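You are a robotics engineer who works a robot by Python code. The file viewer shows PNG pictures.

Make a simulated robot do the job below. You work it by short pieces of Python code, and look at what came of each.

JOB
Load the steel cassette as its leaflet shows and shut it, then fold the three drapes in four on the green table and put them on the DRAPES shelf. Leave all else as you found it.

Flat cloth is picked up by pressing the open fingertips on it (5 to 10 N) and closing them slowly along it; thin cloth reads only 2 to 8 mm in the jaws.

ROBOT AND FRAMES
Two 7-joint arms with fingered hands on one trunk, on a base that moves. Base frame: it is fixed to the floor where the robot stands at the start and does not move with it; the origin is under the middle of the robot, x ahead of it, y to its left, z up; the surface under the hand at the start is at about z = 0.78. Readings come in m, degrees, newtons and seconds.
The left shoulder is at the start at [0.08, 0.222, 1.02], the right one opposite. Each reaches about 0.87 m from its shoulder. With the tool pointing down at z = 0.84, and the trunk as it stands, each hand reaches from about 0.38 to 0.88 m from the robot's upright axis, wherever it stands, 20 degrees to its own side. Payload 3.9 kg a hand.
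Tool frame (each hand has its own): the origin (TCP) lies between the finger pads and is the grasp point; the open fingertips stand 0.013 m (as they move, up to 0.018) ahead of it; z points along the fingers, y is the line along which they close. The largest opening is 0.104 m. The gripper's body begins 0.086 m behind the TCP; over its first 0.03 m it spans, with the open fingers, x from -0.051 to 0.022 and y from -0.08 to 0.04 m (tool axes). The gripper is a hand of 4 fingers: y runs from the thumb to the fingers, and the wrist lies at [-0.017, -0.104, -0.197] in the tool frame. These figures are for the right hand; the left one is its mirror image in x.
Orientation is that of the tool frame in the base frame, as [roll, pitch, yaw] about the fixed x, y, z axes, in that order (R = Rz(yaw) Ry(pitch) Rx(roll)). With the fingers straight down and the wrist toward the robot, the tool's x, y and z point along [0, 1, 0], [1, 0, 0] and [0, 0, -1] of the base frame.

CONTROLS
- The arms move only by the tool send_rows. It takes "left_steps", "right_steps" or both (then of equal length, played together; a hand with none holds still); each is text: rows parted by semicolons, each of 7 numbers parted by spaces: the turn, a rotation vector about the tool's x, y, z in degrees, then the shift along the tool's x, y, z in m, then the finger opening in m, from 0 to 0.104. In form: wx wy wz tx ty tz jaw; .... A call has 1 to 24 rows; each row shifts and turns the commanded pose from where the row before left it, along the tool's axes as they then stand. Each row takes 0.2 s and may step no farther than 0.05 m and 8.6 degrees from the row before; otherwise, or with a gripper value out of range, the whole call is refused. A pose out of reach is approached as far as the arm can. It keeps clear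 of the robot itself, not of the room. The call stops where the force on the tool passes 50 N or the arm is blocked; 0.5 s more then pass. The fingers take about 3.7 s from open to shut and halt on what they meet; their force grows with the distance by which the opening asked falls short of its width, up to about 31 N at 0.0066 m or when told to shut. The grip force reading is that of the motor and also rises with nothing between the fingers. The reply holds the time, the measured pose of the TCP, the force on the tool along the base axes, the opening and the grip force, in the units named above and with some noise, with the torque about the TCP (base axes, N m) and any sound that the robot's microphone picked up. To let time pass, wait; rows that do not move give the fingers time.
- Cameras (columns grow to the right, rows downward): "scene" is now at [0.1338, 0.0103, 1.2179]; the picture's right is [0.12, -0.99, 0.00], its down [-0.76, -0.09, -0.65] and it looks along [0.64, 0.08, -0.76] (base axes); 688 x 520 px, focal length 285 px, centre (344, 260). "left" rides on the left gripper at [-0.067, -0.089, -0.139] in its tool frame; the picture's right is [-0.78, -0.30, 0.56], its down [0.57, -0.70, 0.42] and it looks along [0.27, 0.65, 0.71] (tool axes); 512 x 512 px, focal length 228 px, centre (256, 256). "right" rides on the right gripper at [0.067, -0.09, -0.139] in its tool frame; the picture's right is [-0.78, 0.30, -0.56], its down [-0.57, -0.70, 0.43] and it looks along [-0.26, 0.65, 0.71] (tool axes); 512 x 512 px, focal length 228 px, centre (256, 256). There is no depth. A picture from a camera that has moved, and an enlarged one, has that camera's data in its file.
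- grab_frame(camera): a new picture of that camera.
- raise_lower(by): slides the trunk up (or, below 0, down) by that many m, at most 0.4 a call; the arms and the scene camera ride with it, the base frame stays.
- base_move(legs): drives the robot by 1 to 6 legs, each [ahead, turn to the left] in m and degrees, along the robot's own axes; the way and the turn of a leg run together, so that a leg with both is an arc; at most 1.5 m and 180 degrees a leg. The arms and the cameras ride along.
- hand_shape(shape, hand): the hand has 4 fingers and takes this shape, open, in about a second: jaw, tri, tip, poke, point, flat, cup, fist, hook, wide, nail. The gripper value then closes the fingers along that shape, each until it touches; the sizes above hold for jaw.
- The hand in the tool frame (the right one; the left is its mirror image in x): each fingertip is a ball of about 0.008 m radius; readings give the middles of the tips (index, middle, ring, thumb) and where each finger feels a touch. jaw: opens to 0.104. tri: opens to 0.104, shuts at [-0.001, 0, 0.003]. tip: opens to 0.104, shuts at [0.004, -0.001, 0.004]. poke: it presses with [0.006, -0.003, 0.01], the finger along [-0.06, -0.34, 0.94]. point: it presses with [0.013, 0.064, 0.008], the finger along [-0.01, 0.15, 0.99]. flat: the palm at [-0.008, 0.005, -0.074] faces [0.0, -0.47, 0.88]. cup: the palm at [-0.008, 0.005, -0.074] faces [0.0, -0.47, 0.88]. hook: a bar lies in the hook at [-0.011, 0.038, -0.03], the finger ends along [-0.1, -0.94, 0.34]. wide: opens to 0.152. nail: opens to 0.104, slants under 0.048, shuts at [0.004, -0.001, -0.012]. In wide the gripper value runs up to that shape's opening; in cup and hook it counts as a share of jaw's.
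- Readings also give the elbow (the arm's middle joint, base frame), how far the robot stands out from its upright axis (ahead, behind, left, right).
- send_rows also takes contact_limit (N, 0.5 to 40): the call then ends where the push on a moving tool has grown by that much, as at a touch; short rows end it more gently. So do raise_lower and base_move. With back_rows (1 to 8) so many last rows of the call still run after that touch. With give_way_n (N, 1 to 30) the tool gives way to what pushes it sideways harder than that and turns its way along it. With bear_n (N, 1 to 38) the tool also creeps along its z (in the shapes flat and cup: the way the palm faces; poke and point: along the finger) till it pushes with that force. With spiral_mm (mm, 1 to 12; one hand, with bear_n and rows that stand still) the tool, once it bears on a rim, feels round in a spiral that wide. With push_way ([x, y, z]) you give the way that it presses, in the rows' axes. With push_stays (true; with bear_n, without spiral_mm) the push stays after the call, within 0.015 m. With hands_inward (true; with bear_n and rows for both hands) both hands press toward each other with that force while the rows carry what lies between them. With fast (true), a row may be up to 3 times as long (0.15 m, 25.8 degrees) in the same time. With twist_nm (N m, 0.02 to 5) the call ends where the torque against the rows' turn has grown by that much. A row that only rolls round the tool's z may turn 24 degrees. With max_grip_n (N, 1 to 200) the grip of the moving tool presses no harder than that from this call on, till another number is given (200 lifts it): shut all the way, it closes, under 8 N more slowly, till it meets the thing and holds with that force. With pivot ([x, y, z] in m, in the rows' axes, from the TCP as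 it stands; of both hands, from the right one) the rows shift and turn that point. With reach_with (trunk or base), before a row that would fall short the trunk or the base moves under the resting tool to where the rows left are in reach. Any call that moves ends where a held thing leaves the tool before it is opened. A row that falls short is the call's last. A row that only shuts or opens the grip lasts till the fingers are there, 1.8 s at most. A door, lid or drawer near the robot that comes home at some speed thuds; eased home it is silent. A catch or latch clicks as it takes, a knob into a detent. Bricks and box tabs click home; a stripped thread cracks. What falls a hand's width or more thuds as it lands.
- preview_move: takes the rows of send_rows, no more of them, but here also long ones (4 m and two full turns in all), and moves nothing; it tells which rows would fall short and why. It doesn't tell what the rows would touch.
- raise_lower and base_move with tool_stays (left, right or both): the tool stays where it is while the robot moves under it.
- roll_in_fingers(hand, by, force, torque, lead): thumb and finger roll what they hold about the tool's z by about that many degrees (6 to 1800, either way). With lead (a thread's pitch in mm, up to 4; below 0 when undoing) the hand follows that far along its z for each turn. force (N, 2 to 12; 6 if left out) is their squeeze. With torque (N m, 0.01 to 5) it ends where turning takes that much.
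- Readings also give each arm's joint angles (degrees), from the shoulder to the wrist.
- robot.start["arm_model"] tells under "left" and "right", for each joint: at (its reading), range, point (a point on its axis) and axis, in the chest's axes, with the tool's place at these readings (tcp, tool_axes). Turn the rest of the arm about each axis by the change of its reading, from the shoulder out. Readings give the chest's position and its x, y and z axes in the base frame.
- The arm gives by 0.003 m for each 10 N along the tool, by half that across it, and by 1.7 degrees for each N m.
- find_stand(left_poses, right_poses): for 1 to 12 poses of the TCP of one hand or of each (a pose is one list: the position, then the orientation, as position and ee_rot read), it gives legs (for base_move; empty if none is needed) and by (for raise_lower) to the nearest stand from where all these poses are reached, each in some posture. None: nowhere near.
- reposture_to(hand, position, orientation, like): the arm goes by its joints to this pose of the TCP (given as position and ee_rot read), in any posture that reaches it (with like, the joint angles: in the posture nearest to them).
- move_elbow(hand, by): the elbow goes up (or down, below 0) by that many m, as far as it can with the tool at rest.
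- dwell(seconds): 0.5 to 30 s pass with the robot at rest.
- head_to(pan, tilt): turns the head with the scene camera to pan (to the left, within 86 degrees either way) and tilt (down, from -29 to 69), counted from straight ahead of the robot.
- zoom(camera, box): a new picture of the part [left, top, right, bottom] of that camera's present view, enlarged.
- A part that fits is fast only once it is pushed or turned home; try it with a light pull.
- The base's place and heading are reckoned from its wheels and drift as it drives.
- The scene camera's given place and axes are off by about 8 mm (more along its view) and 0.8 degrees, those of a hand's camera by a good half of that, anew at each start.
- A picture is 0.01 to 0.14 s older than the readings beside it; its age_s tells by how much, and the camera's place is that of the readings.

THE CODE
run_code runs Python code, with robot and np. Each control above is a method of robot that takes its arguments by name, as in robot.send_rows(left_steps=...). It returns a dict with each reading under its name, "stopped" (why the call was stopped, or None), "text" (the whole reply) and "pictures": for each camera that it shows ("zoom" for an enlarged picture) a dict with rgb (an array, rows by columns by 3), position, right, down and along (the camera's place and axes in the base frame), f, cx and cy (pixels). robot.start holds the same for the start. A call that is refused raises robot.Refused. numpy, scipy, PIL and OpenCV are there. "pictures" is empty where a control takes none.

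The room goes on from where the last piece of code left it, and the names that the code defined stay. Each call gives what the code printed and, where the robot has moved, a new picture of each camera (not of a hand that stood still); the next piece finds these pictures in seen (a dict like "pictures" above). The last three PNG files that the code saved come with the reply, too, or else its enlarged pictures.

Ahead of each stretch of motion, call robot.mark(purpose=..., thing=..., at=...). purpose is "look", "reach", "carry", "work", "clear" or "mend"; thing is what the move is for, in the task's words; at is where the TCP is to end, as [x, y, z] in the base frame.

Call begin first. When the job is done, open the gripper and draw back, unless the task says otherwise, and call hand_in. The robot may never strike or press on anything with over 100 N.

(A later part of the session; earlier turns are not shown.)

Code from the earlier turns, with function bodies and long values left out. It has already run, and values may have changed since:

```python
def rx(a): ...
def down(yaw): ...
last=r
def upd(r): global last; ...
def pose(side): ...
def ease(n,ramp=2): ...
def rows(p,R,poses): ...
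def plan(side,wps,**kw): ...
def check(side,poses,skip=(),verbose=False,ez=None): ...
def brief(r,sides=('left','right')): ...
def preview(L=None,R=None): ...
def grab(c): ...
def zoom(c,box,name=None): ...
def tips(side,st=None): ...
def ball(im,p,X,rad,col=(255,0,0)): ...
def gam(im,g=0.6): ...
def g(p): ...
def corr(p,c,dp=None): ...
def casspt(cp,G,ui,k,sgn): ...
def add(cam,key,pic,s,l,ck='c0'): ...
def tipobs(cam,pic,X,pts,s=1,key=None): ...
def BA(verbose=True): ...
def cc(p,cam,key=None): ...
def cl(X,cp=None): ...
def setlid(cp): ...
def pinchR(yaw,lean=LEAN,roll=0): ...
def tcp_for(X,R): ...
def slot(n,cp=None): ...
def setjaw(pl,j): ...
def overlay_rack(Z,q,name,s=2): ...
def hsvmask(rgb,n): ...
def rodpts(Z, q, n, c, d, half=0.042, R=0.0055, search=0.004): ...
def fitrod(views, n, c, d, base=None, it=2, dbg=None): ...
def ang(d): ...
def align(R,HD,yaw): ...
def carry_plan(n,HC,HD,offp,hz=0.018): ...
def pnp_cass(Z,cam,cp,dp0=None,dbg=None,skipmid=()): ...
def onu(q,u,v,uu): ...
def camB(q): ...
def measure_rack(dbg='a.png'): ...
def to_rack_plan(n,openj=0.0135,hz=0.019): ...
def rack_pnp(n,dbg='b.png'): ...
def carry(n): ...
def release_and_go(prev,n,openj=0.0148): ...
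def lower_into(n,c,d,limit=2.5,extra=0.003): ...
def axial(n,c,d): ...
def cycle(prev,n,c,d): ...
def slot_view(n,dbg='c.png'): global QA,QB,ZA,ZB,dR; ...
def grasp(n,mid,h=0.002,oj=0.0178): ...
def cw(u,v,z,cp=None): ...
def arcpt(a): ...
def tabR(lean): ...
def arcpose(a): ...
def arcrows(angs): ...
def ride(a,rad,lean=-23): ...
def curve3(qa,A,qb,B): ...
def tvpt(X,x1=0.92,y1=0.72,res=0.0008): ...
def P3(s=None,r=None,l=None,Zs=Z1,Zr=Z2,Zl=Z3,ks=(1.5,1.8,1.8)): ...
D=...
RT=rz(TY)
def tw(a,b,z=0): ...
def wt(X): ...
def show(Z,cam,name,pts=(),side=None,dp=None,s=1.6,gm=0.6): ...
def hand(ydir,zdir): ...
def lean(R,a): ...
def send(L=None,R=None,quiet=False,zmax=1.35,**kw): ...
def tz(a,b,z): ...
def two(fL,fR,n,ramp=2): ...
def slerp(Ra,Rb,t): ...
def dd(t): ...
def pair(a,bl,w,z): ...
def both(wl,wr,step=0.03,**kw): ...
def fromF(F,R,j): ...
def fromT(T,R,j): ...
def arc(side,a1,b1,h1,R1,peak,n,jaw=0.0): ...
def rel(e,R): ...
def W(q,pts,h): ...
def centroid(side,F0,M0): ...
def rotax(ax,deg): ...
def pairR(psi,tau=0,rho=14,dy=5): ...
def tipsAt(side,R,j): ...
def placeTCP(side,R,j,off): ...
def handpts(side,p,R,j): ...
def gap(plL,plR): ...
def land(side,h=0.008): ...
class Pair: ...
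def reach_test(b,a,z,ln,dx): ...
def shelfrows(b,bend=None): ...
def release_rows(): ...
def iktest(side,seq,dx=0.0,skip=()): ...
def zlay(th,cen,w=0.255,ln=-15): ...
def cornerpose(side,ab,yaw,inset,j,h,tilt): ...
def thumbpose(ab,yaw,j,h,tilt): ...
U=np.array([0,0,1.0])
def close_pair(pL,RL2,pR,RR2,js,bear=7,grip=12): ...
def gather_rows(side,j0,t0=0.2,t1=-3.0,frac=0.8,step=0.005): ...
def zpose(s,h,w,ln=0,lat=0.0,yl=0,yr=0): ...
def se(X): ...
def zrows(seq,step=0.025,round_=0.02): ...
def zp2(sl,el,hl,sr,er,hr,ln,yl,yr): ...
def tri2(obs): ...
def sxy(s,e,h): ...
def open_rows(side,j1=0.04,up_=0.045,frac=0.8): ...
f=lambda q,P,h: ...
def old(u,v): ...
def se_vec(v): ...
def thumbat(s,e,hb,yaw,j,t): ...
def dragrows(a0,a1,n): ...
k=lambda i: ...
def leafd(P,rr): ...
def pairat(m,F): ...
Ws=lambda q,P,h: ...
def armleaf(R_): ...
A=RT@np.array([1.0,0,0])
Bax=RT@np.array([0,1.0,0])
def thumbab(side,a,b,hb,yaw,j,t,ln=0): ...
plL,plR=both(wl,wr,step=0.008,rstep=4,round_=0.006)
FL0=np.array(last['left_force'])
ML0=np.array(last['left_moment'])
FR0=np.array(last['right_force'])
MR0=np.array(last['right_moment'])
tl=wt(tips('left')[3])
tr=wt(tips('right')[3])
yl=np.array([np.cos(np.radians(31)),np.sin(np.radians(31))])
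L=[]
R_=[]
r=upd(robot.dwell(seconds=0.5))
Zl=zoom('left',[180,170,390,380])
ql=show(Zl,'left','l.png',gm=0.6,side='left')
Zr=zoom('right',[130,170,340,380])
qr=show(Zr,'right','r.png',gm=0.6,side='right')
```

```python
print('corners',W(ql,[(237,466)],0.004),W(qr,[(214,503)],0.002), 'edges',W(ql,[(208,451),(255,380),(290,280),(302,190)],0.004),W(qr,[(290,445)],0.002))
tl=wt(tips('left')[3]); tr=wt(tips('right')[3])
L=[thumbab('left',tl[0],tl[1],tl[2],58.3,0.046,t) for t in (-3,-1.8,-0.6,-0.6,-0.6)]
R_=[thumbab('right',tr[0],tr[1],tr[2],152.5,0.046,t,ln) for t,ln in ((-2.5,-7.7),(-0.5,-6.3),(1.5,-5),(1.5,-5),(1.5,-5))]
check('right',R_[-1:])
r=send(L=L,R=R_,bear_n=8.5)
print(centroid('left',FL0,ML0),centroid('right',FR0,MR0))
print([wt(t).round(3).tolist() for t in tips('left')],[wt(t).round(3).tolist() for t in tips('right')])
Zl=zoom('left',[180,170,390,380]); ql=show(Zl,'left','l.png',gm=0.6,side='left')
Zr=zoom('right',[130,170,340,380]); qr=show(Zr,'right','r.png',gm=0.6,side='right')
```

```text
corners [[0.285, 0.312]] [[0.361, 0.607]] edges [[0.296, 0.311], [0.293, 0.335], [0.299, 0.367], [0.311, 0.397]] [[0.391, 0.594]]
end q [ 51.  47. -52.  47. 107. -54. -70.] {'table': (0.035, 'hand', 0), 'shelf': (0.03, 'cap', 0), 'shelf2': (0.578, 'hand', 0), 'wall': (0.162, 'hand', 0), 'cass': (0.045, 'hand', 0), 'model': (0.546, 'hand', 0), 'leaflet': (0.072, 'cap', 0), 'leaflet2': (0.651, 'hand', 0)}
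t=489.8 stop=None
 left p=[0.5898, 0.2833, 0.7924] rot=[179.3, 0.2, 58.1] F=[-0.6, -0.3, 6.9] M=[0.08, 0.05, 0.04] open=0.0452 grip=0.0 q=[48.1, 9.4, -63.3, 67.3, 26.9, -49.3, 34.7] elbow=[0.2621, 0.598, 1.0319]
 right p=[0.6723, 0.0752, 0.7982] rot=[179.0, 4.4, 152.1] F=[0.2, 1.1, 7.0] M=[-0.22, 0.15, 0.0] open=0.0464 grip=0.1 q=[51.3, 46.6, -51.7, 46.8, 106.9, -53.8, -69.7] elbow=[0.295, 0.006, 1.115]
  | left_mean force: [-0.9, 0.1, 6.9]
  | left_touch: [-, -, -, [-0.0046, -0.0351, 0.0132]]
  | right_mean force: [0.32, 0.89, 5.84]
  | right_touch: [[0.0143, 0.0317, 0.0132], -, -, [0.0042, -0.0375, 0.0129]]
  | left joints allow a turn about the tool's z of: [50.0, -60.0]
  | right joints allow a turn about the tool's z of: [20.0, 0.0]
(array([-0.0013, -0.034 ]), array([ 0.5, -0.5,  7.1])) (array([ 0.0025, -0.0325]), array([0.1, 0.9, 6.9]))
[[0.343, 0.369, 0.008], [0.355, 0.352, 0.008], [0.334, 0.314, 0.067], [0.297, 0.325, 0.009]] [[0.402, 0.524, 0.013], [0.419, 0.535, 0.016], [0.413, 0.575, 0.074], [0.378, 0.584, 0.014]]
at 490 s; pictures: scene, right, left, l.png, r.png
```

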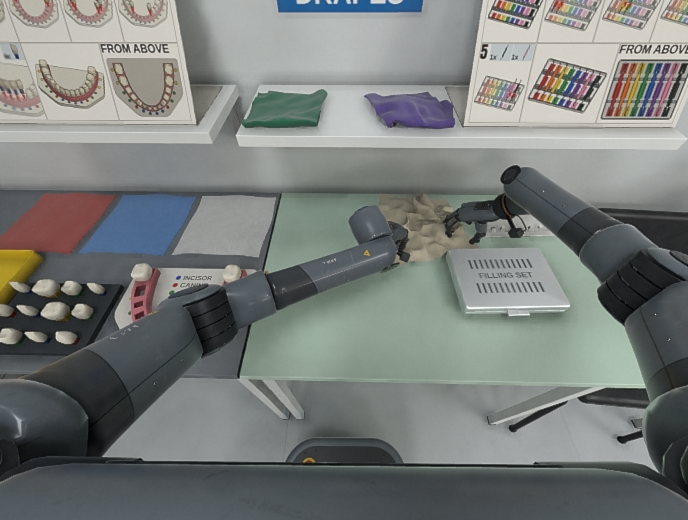

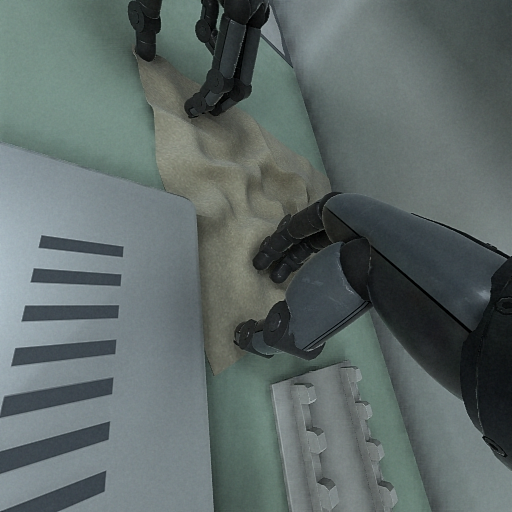

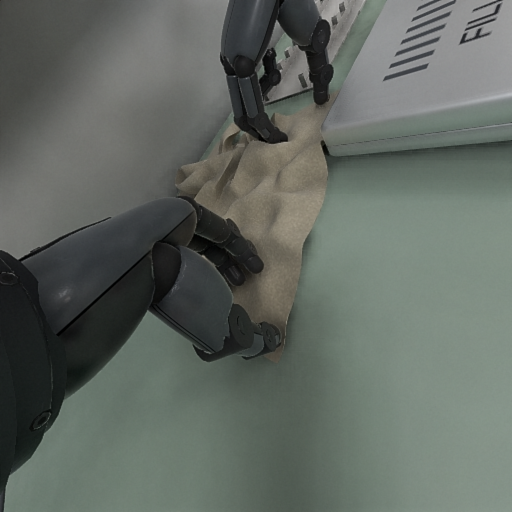

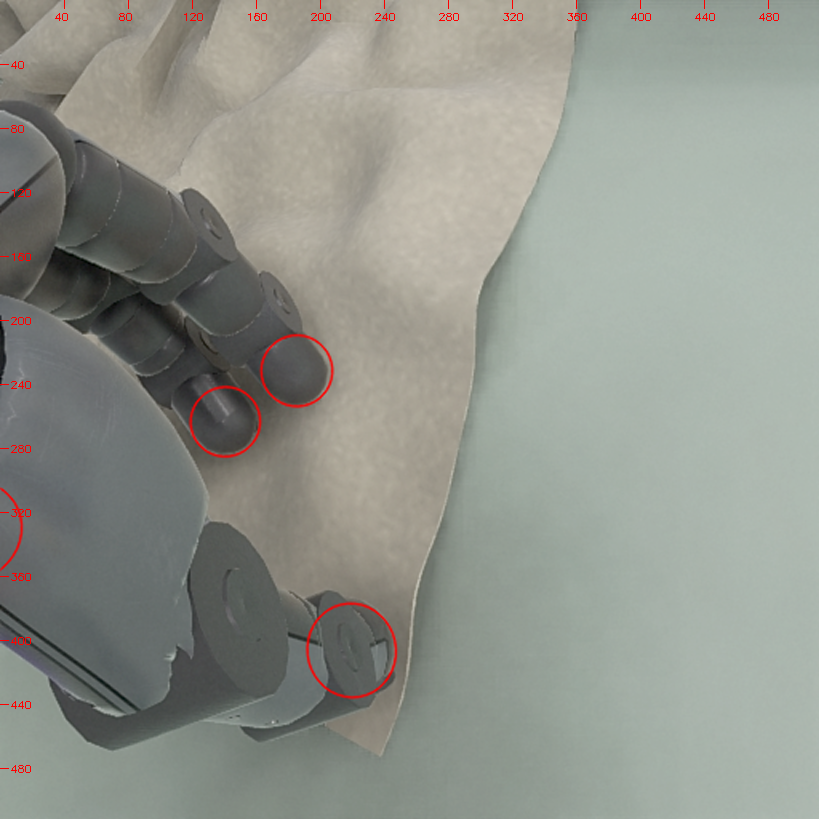

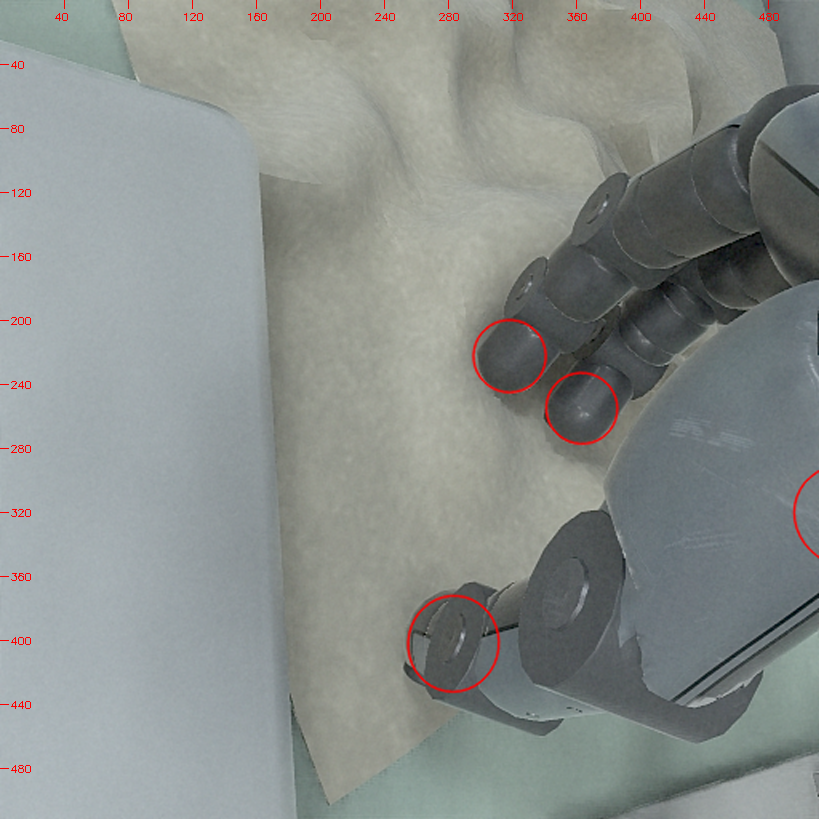

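```python
pr,Rr=pose('right'); pl,Rl=pose('left'); d=RT@np.array([-0.004,-0.0115,0])
print(wt(pr+d)-wt(pr))
R_=[(pr+U*0.005,Rr,0.046),(pr+U*0.006+d*0.6,Rr@rx(0.4),0.046),(pr+U*0.003+d,Rr@rx(0.6),0.046)]
r=send(R=R_,quiet=True)
tl=wt(tips('left')[3])
L=[thumbab('left',tl[0],tl[1],tl[2],58.3,0.046,0.5)]*5
r=send(L=L,R=[(pr+d,Rr@rx(0.7),0.046)]*5,bear_n=9)
print(centroid('left',FL0,ML0),centroid('right',FR0,MR0))
print([wt(t).round(3).tolist() for t in tips('left')],[wt(t).round(3).tolist() for t in tips('right')])
Zl=zoom('left',[180,170,390,380]); ql=show(Zl,'left','l.png',gm=0.6,side='left')
Zr=zoom('right',[130,170,340,380]); qr=show(Zr,'right','r.png',gm=0.6,side='right')
```

```text
[-0.004   0.0115  0.    ]
t=492.1 stop=None
 left p=[0.5903, 0.2829, 0.7921] rot=[179.9, 0.1, 58.4] F=[0.7, 0.6, 9.1] M=[-0.1, -0.31, 0.03] open=0.0461 grip=0.0 q=[48.6, 8.8, -63.2, 66.4, 27.3, -49.9, 34.6] elbow=[0.2638, 0.5939, 1.033]
 right p=[0.6693, 0.0639, 0.7985] rot=[179.0, 4.2, 152.1] F=[0.0, 0.6, 8.4] M=[0.25, -0.01, 0.0] open=0.0452 grip=0.0 q=[50.9, 46.9, -50.6, 45.6, 107.1, -55.1, -71.2] elbow=[0.2941, 0.0039, 1.1151]
  | left_mean force: [0.79, 0.74, 8.06]
  | left_touch: [-, -, -, [-0.0042, -0.0376, 0.0129]]
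  | right_mean force: [0.08, 0.57, 7.95]
  | right_touch: [[0.0138, 0.0327, 0.0135], -, -, -]
  | left joints allow a turn about the tool's z of: [50.0, -50.0]
  | right joints allow a turn about the tool's z of: [20.0, 0.0]
(array([0.003 , 0.0171]), array([1.8, 0.4, 9.3])) (array([0.0115, 0.0321]), array([-0.1,  0.4,  8.3]))
[[0.344, 0.369, 0.008], [0.355, 0.352, 0.008], [0.335, 0.315, 0.067], [0.297, 0.326, 0.009]] [[0.399, 0.536, 0.013], [0.416, 0.546, 0.016], [0.41, 0.586, 0.074], [0.375, 0.594, 0.015]]
at 492 s; pictures: scene, right, l.png, r.png
```

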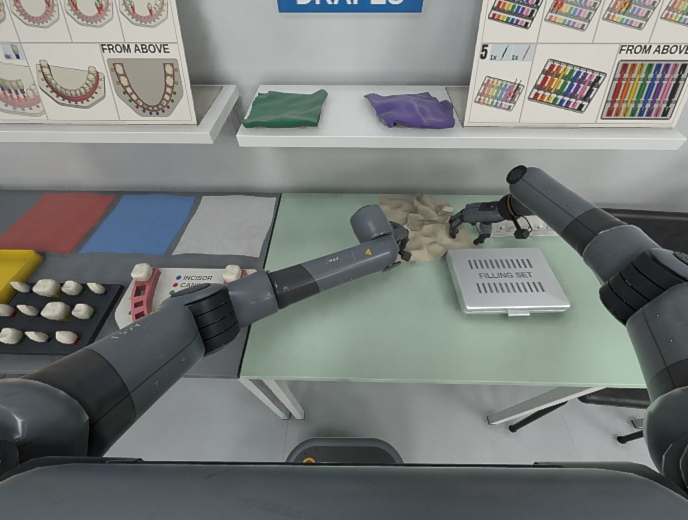

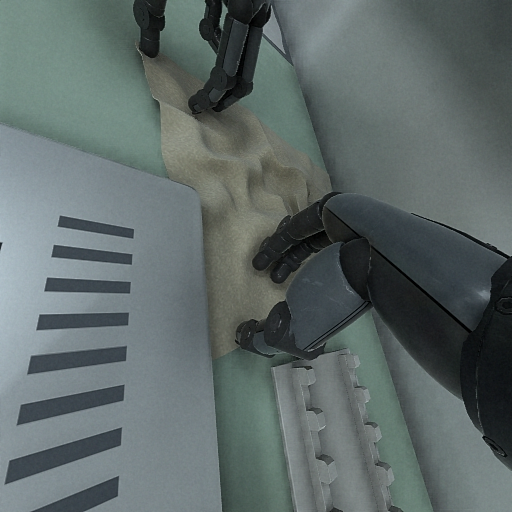

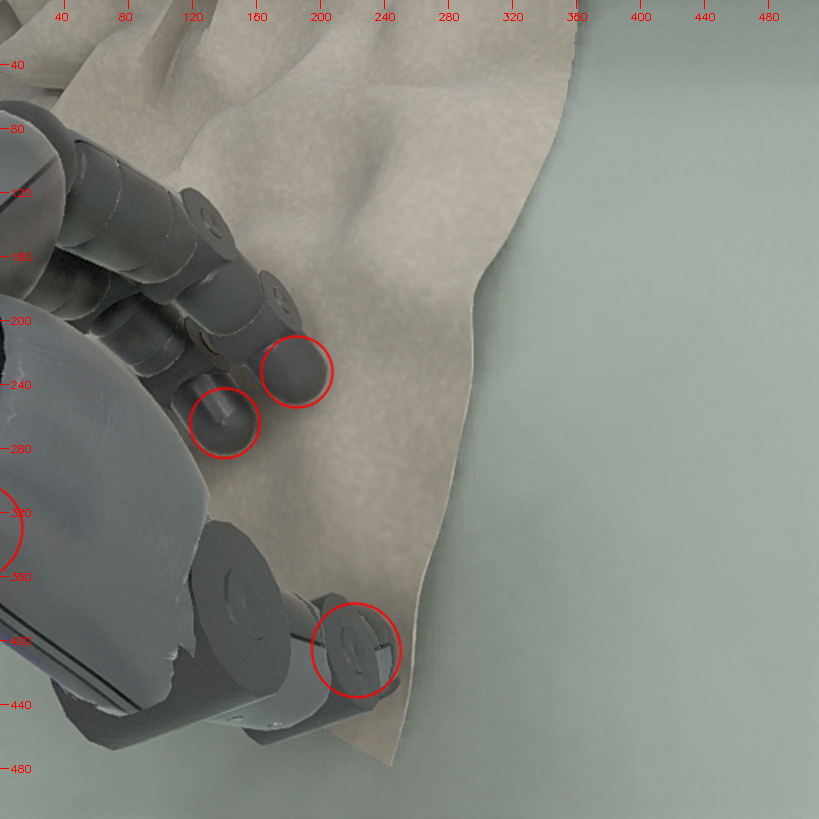

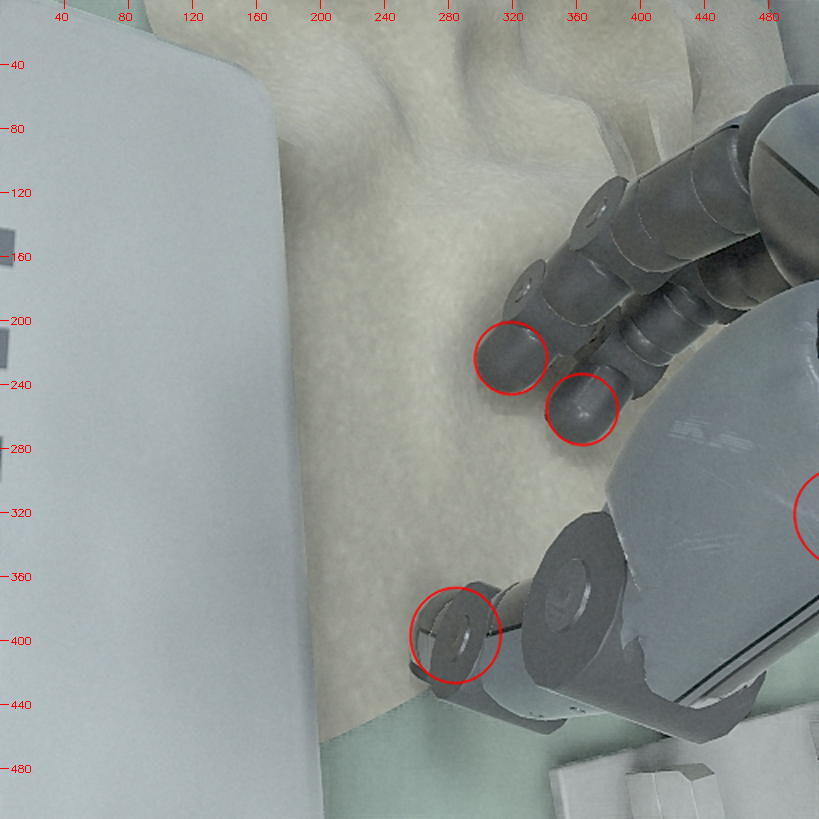

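```python
GL=gather_rows('left',0.046,t0=-0.6,t1=-3.6); GR=gather_rows('right',0.046,t0=-0.9,t1=-3.9)
pl,Rl=pose('left'); pr,Rr=pose('right')
r=send(L=[(pl,Rl@rx(-0.6),0.046)]+GL[:4],R=[(pr,Rr@rx(-0.9),0.046)]+GR[:4],bear_n=9,max_grip_n=12)
print(centroid('left',FL0,ML0),centroid('right',FR0,MR0))
Zl=zoom('left',[180,170,390,380]); ql=show(Zl,'left','l.png',gm=0.6)
Zr=zoom('right',[130,170,340,380]); qr=show(Zr,'right','r.png',gm=0.6)
```

```text
t=493.7 stop=None
 left p=[0.5966, 0.2782, 0.7904] rot=[178.1, 0.2, 58.4] F=[-0.3, -0.7, 8.2] M=[-0.1, -0.15, 0.04] open=0.0203 grip=3.9 q=[48.5, 7.9, -63.3, 64.5, 25.9, -47.3, 35.1] elbow=[0.2633, 0.59, 1.0319]
 right p=[0.6738, 0.0728, 0.7965] rot=[177.2, 4.3, 152.0] F=[-0.2, 2.5, 7.4] M=[0.09, 0.06, 0.0] open=0.0209 grip=3.3 q=[51.0, 45.5, -49.2, 43.8, 107.9, -54.8, -72.9] elbow=[0.297, 0.0099, 1.1122]
  | left_touch: [-, -, -, [-0.004, -0.0113, 0.0107]]
  | right_touch: [[0.0123, 0.0142, 0.0115], -, -, -]
  | left joints allow a turn about the tool's z of: [50.0, -50.0]
  | right joints allow a turn about the tool's z of: [20.0, 0.0]
(array([-0.0067,  0.0027]), array([ 0.8, -0.9,  8.4])) (array([0.0113, 0.0126]), array([-0.3,  2.3,  7.3]))
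at 494 s; pictures: scene, right, left, l.png, r.png
```

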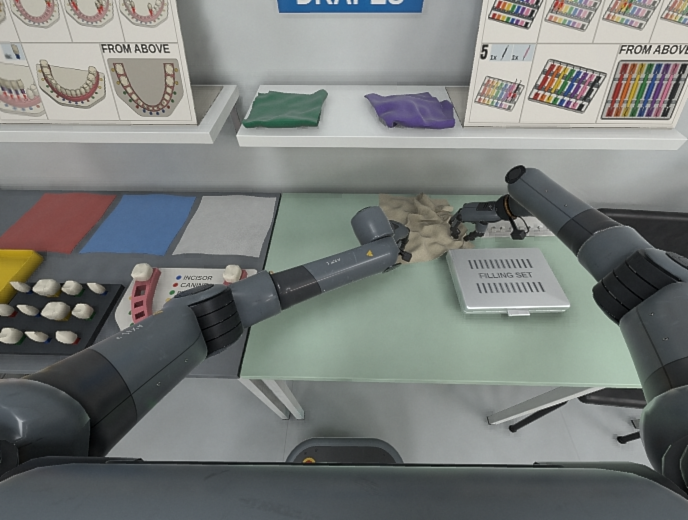

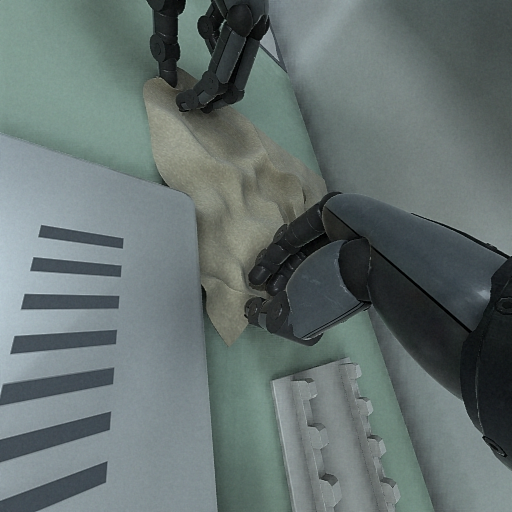

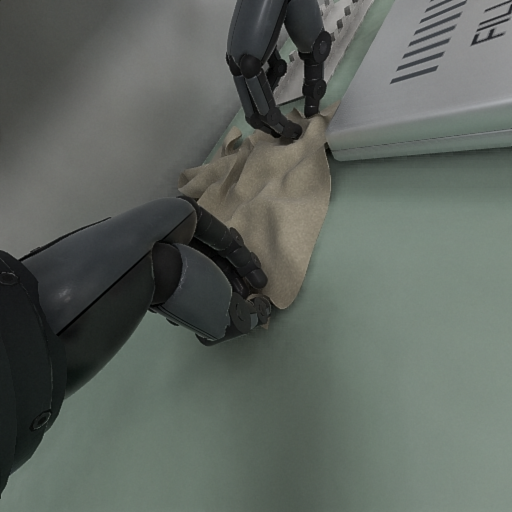

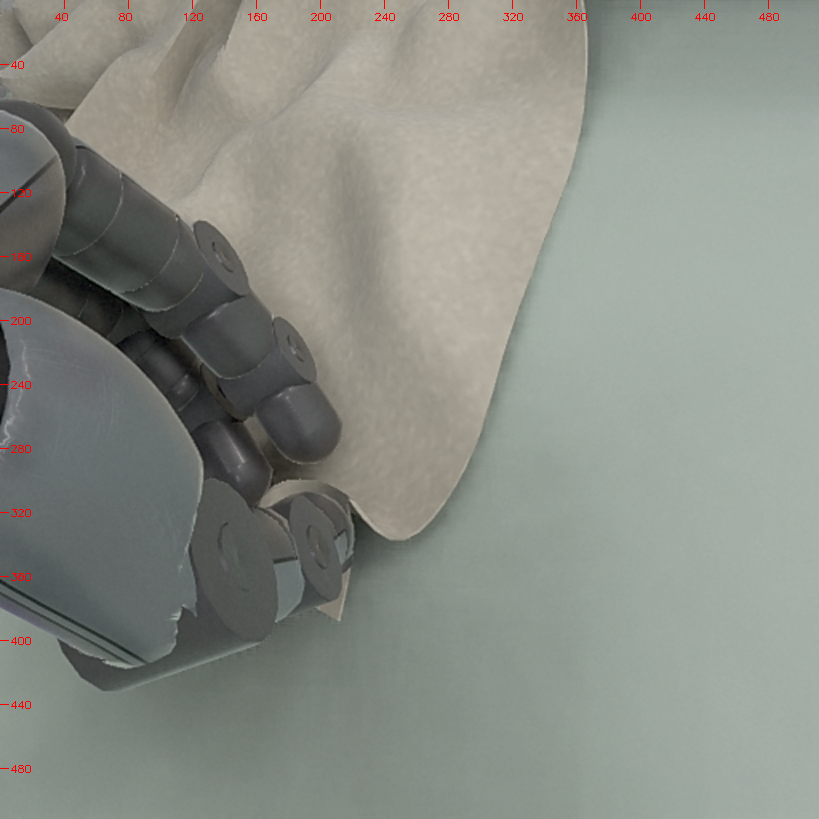

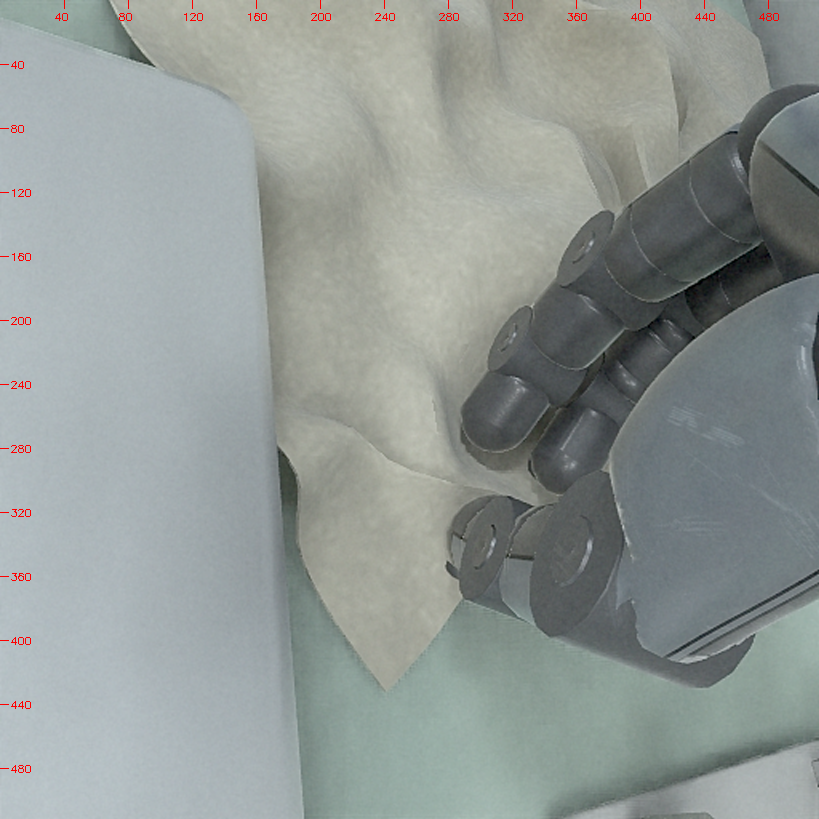

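```python
pl,Rl=pose('left'); pr,Rr=pose('right'); yl_=Rl[:,1]*np.array([1,1,0]); yr_=Rr[:,1]*np.array([1,1,0])
seq=[(0,0.024,-0.4,-1.6),(0,0.024,-0.6,-2.2),(0.002,0.018,-1.2,-2.8),(0.004,0.013,-1.8,-3.4),(0.005,0.0,-2.2,-3.8),(0.005,0.0,-2.2,-3.8),(0.005,0,-2.2,-3.8),(0.005,0,-2.2,-3.8)]
r=send(L=[(pl+yl_*d,Rl@rx(a),j) for d,j,a,b in seq],R=[(pr+yr_*d,Rr@rx(b),j) for d,j,a,b in seq],bear_n=9,max_grip_n=14)
print(centroid('left',FL0,ML0),centroid('right',FR0,MR0))
Zl=zoom('left',[180,170,390,380]); ql=show(Zl,'left','l.png',gm=0.6)
Zr=zoom('right',[130,170,340,380]); qr=show(Zr,'right','r.png',gm=0.6)
```

```text
t=495.7 stop=stopped in row 6 (right hand): the held thing left the tool; the commanded pose is now the measured one
 left p=[0.6003, 0.2774, 0.7903] rot=[176.8, -0.2, 58.2] F=[-0.9, 0.4, 0.8] M=[-0.06, -0.16, 0.04] open=0.011 grip=14.2 q=[48.0, 8.1, -63.3, 64.9, 24.2, -46.0, 35.7] elbow=[0.2609, 0.592, 1.0299]
 right p=[0.6753, 0.0715, 0.7966] rot=[174.2, 4.5, 152.0] F=[0.6, 0.3, 2.9] M=[0.01, 0.04, 0.0] open=0.0101 grip=13.9 q=[49.8, 45.4, -46.4, 43.0, 110.0, -55.3, -76.6] elbow=[0.2941, 0.0081, 1.1081]
  | right_touch: [[0.0124, 0.0106, 0.0119], -, -, -]
  | left joints allow a turn about the tool's z of: [50.0, -50.0]
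  | right joints allow a turn about the tool's z of: [20.0, 0.0]
  | stopped in row 6 (right hand): the held thing left the tool; the commanded pose is now the measured one
(array([-0.017 ,  0.0105]), array([0.2, 0.2, 1. ])) (array([0.0098, 0.011 ]), array([0.5, 0.1, 2.8]))
at 496 s; pictures: scene, right, left, l.png, r.png
```

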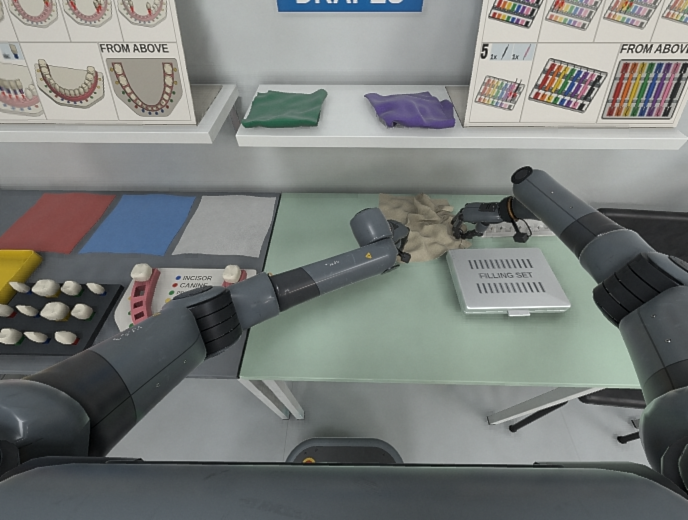

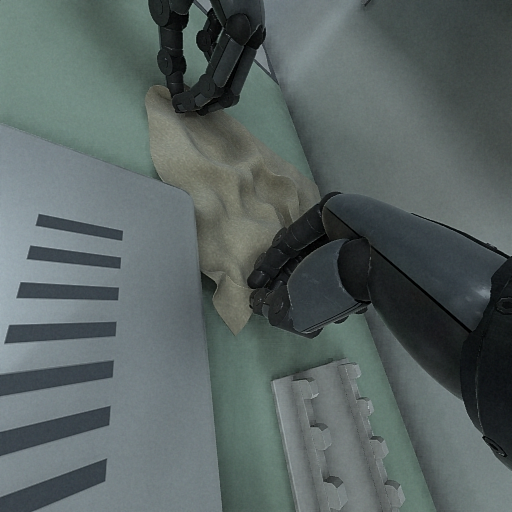

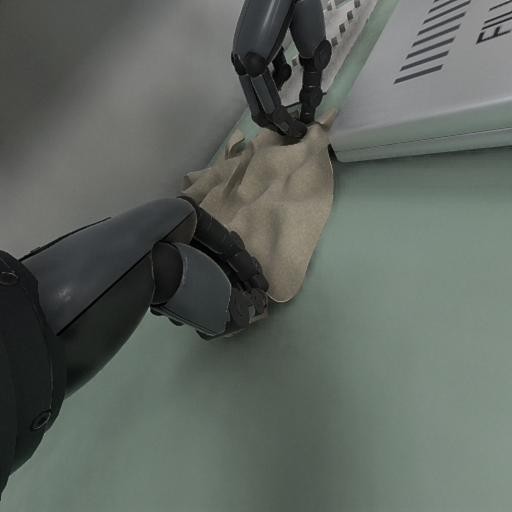

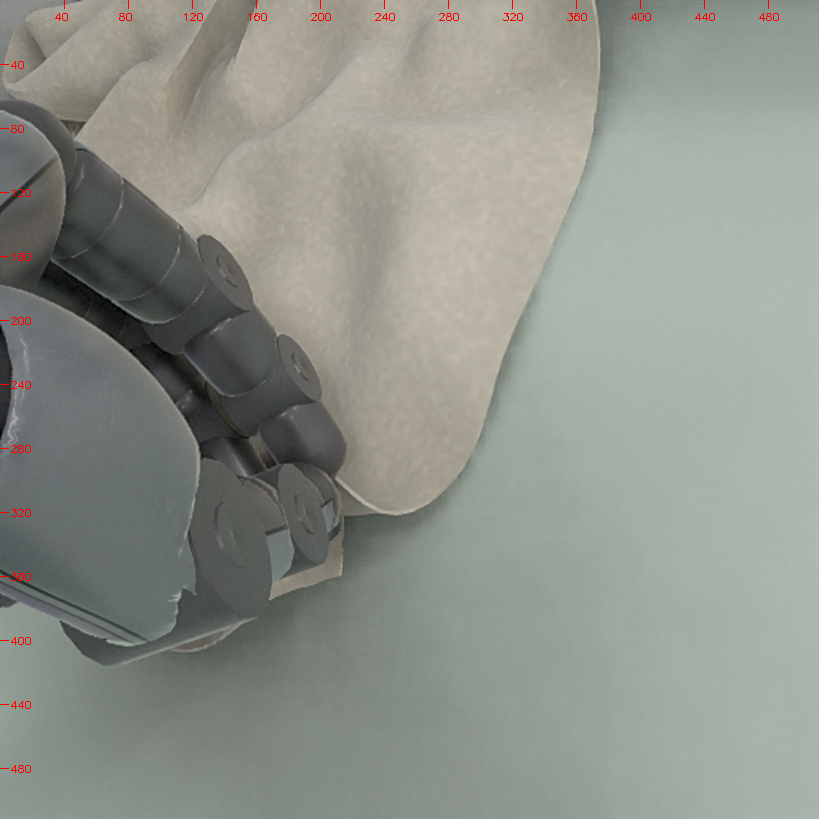

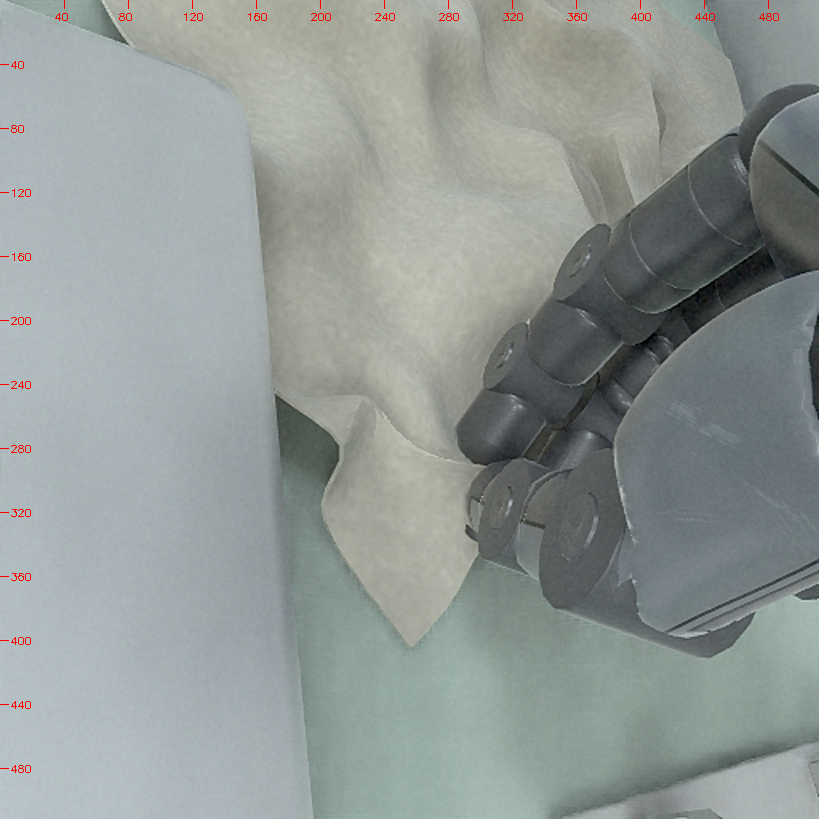

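```python
pl,Rl=pose('left'); pr,Rr=pose('right'); print(wt(pl),wt(pr),np.linalg.norm(pl-pr))
dz=[0.003,0.008,0.014,0.02,0.024]
L=[(pl+U*d,Rl,0.0) for d in dz]; R_=[(pr+U*d-A*d*0.15,rotax(Bax,-d*200)@Rr,0.0) for d in dz]
check('right',R_)
robot.mark(purpose='work',thing='beige drape',at=[float(x) for x in R_[-1][0]])
r=send(L=L,R=R_,max_grip_n=14)
Zl=zoom('left',[140,80,440,380]); ql=show(Zl,'left','l.png',gm=0.6)
Zr=zoom('right',[80,60,380,360]); qr=show(Zr,'right','r.png',gm=0.6)
```

```text
[0.3335 0.3495 0.0103] [0.3976 0.5591 0.0166] 0.2192247704982263
end q [ 45.  53. -46.  58. 110. -49. -72.] {'table': (0.036, 'hand', 0), 'shelf': (0.036, 'cap', 0), 'shelf2': (0.581, 'hand', 4), 'wall': (0.162, 'hand', 0), 'cass': (0.045, 'hand', 0), 'model': (0.553, 'hand', 0), 'leaflet': (0.078, 'cap', 0), 'leaflet2': (0.654, 'hand', 4)}
t=497.4 stop=None
 left p=[0.6005, 0.2764, 0.8135] rot=[176.8, -0.2, 58.2] F=[-1.0, 0.3, -0.5] M=[-0.06, -0.17, 0.05] open=0.0054 grip=14.1 q=[48.6, 9.5, -62.0, 68.8, 24.9, -49.5, 35.5] elbow=[0.2651, 0.598, 1.0339]
 right p=[0.6717, 0.0716, 0.8187] rot=[171.5, 8.4, 151.6] F=[0.2, 0.4, 0.1] M=[-0.06, 0.03, -0.01] open=0.0065 grip=14.5 q=[44.4, 52.9, -45.2, 58.0, 110.1, -49.4, -72.8] elbow=[0.2669, -0.0281, 1.1111]
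  | left joints allow a turn about the tool's z of: [60.0, -60.0]
  | right joints allow a turn about the tool's z of: [20.0, -20.0]
at 497 s; pictures: scene, right, left, l.png, r.png
```

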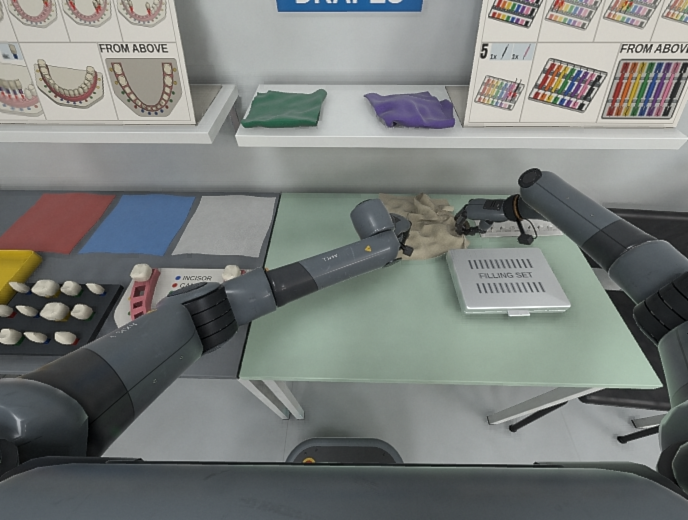

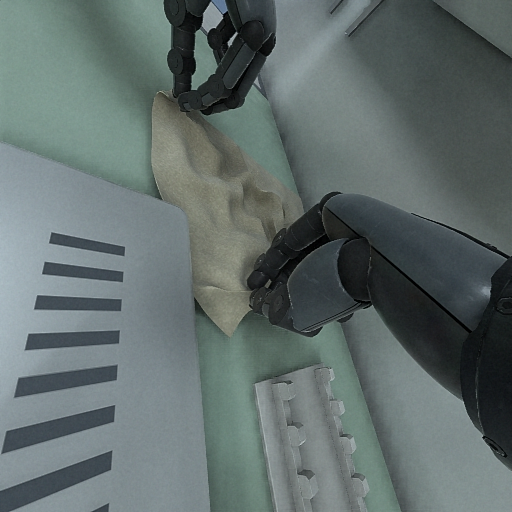

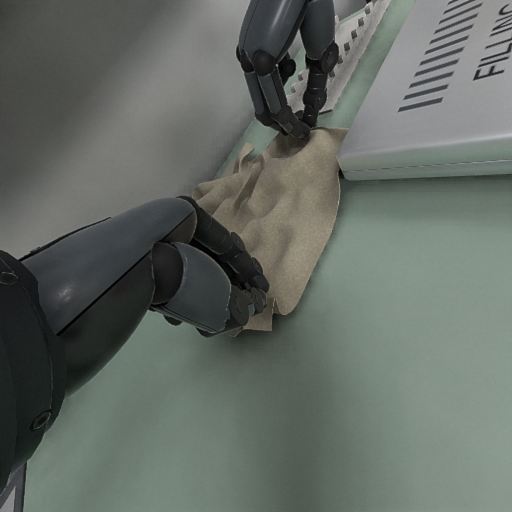

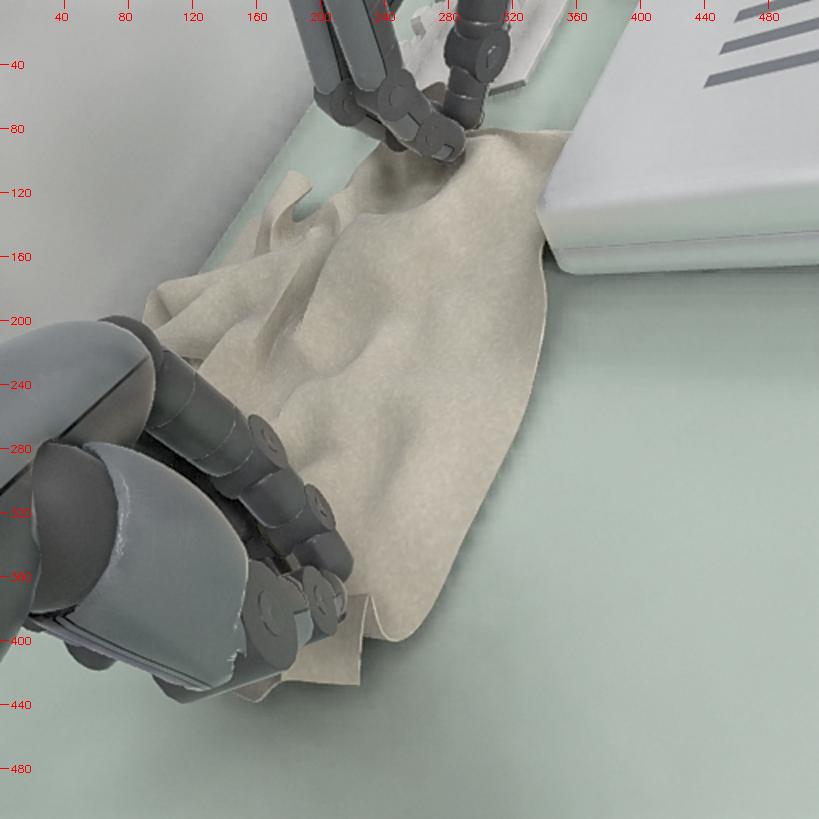

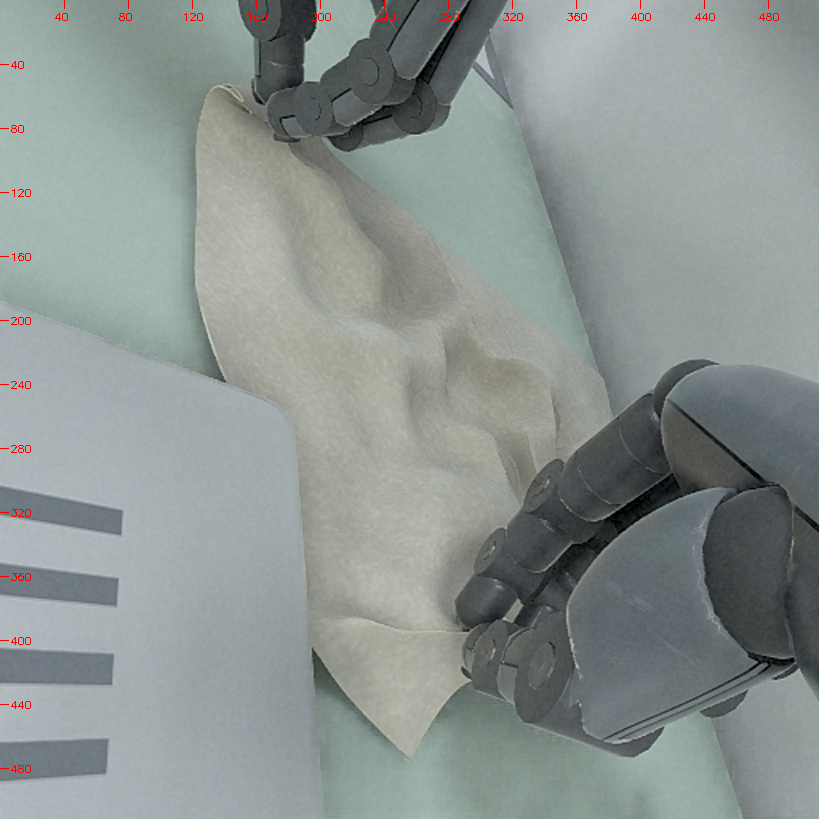

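```python
pl,Rl=pose('left'); pr,Rr=pose('right')
Lr=lambda yaw,ln: rotax(Bax,ln)@down(yaw)
wl=[(tw(0.32,0.295,0.062),Lr(59,-2),0.0),(tw(0.255,0.21,0.08),Lr(62,-3),0.0),(tw(0.195,0.19,0.085),Lr(66,-4),0.0)]
wr=[(tw(0.382,0.507,0.062),Lr(151,-14),0.0),(tw(0.345,0.418,0.08),Lr(153,-12),0.0),(tw(0.312,0.385,0.085),Lr(157,-10),0.0)]
plL,plR=both(wl,wr,step=0.022)
print(len(plL),np.round([np.linalg.norm(a[0]-b[0]) for a,b in zip(plL,plR)],3)); a_=check('left',plL); b_=check('right',plR)
if b_['shelf'][0]>0.02:
    robot.mark(purpose='work',thing='beige drape',at=[float(x) for x in plR[-1][0]])
    r=send(L=plL,R=plR)
    Zs=zoom('scene',[280,170,500,335]); qs=show(Zs,'scene','s.png',dp=D['s8'],gm=0.7)
```

```text
13 [0.218 0.219 0.221 0.223 0.226 0.228 0.229 0.231 0.232 0.232 0.229 0.228
 0.227]
end q [ 23.  41. -56. 123.  12. -68.  45.] {'table': (0.052, 'hand', 0), 'shelf': (0.102, 'wrist', 1), 'shelf2': (0.228, 'wrist', 7), 'wall': (0.22, 'hand', 0), 'cass': (0.13, 'hand', 0), 'model': (0.114, 'fore', 9), 'leaflet': (0.218, 'hand', 0), 'leaflet2': (0.305, 'wrist', 7)}
end q [ 44.  63. -59. 103.  77. -37. -23.] {'table': (0.059, 'hand', 0), 'shelf': (0.044, 'cap', 0), 'shelf2': (0.402, 'hand', 12), 'wall': (0.171, 'hand', 0), 'cass': (0.052, 'hand', 0), 'model': (0.369, 'hand', 12), 'leaflet': (0.088, 'cap', 0), 'leaflet2': (0.48, 'hand', 12)}
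t=501.0 stop=None
 left p=[0.4542, 0.431, 0.8647] rot=[176.7, -1.7, 65.8] F=[-0.8, 0.4, -0.6] M=[-0.07, -0.16, 0.03] open=0.0049 grip=14.1 q=[22.6, 40.9, -55.4, 122.9, 12.7, -67.7, 44.9] elbow=[0.146, 0.766, 1.0089]
 right p=[0.58, 0.2398, 0.8633] rot=[175.8, 9.0, 157.0] F=[0.1, 0.4, 0.2] M=[-0.07, 0.03, -0.01] open=0.0065 grip=14.1 q=[45.3, 64.1, -61.4, 103.5, 78.6, -35.8, -23.3] elbow=[0.245, -0.0637, 1.143]
  | left joints allow a turn about the tool's z of: [230.0, -80.0]
  | right joints allow a turn about the tool's z of: [170.0, -170.0]
at 501 s; pictures: scene, right, left, s.png
```

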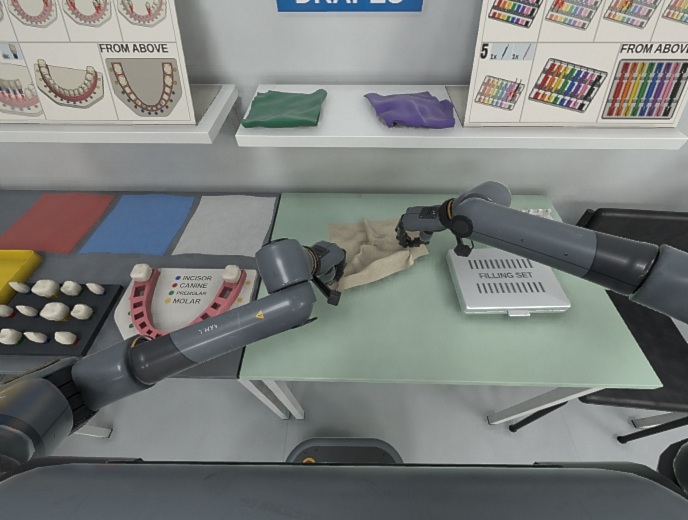

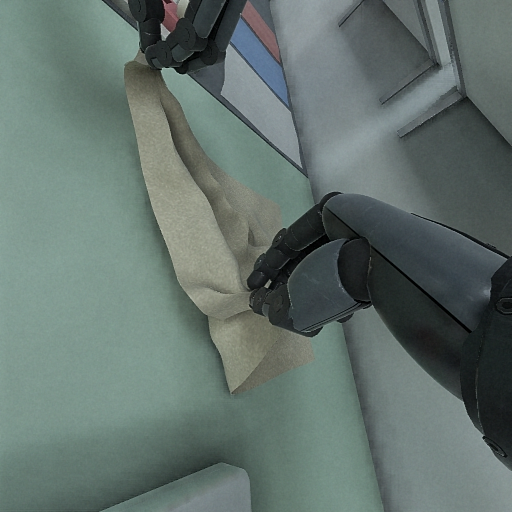

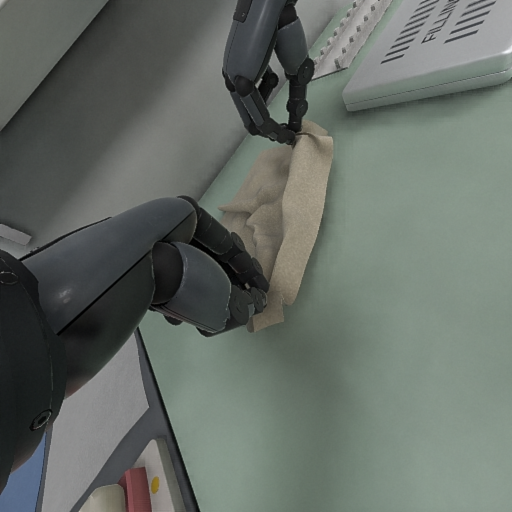

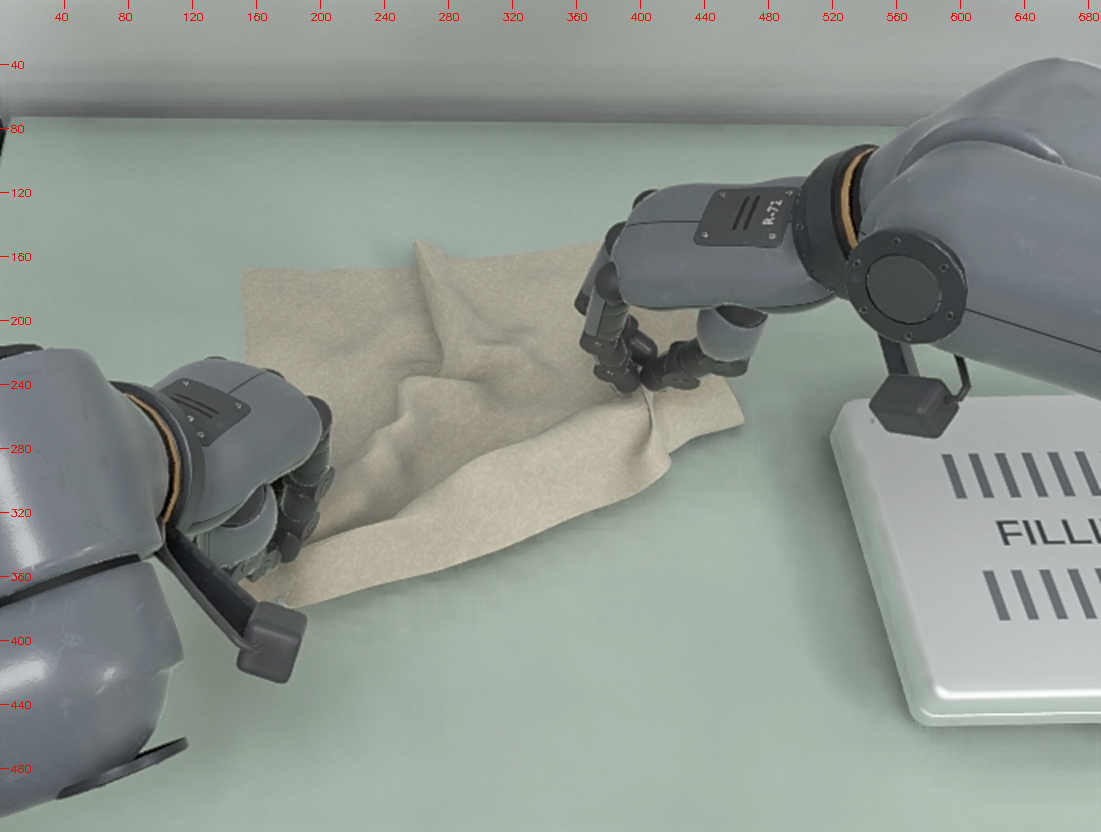

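```python
Zr=zoom('right',[150,230,330,410]); qr=show(Zr,'right','r.png',gm=0.6)
Zl=zoom('left',[240,90,360,210]); ql=show(Zl,'left','l.png',gm=0.6)
Zs=zoom('scene',[385,215,445,270]); qs=show(Zs,'scene','s.png',dp=D['s8'],gm=0.8)
```

```text
at 501 s; pictures: r.png, l.png, s.png
```

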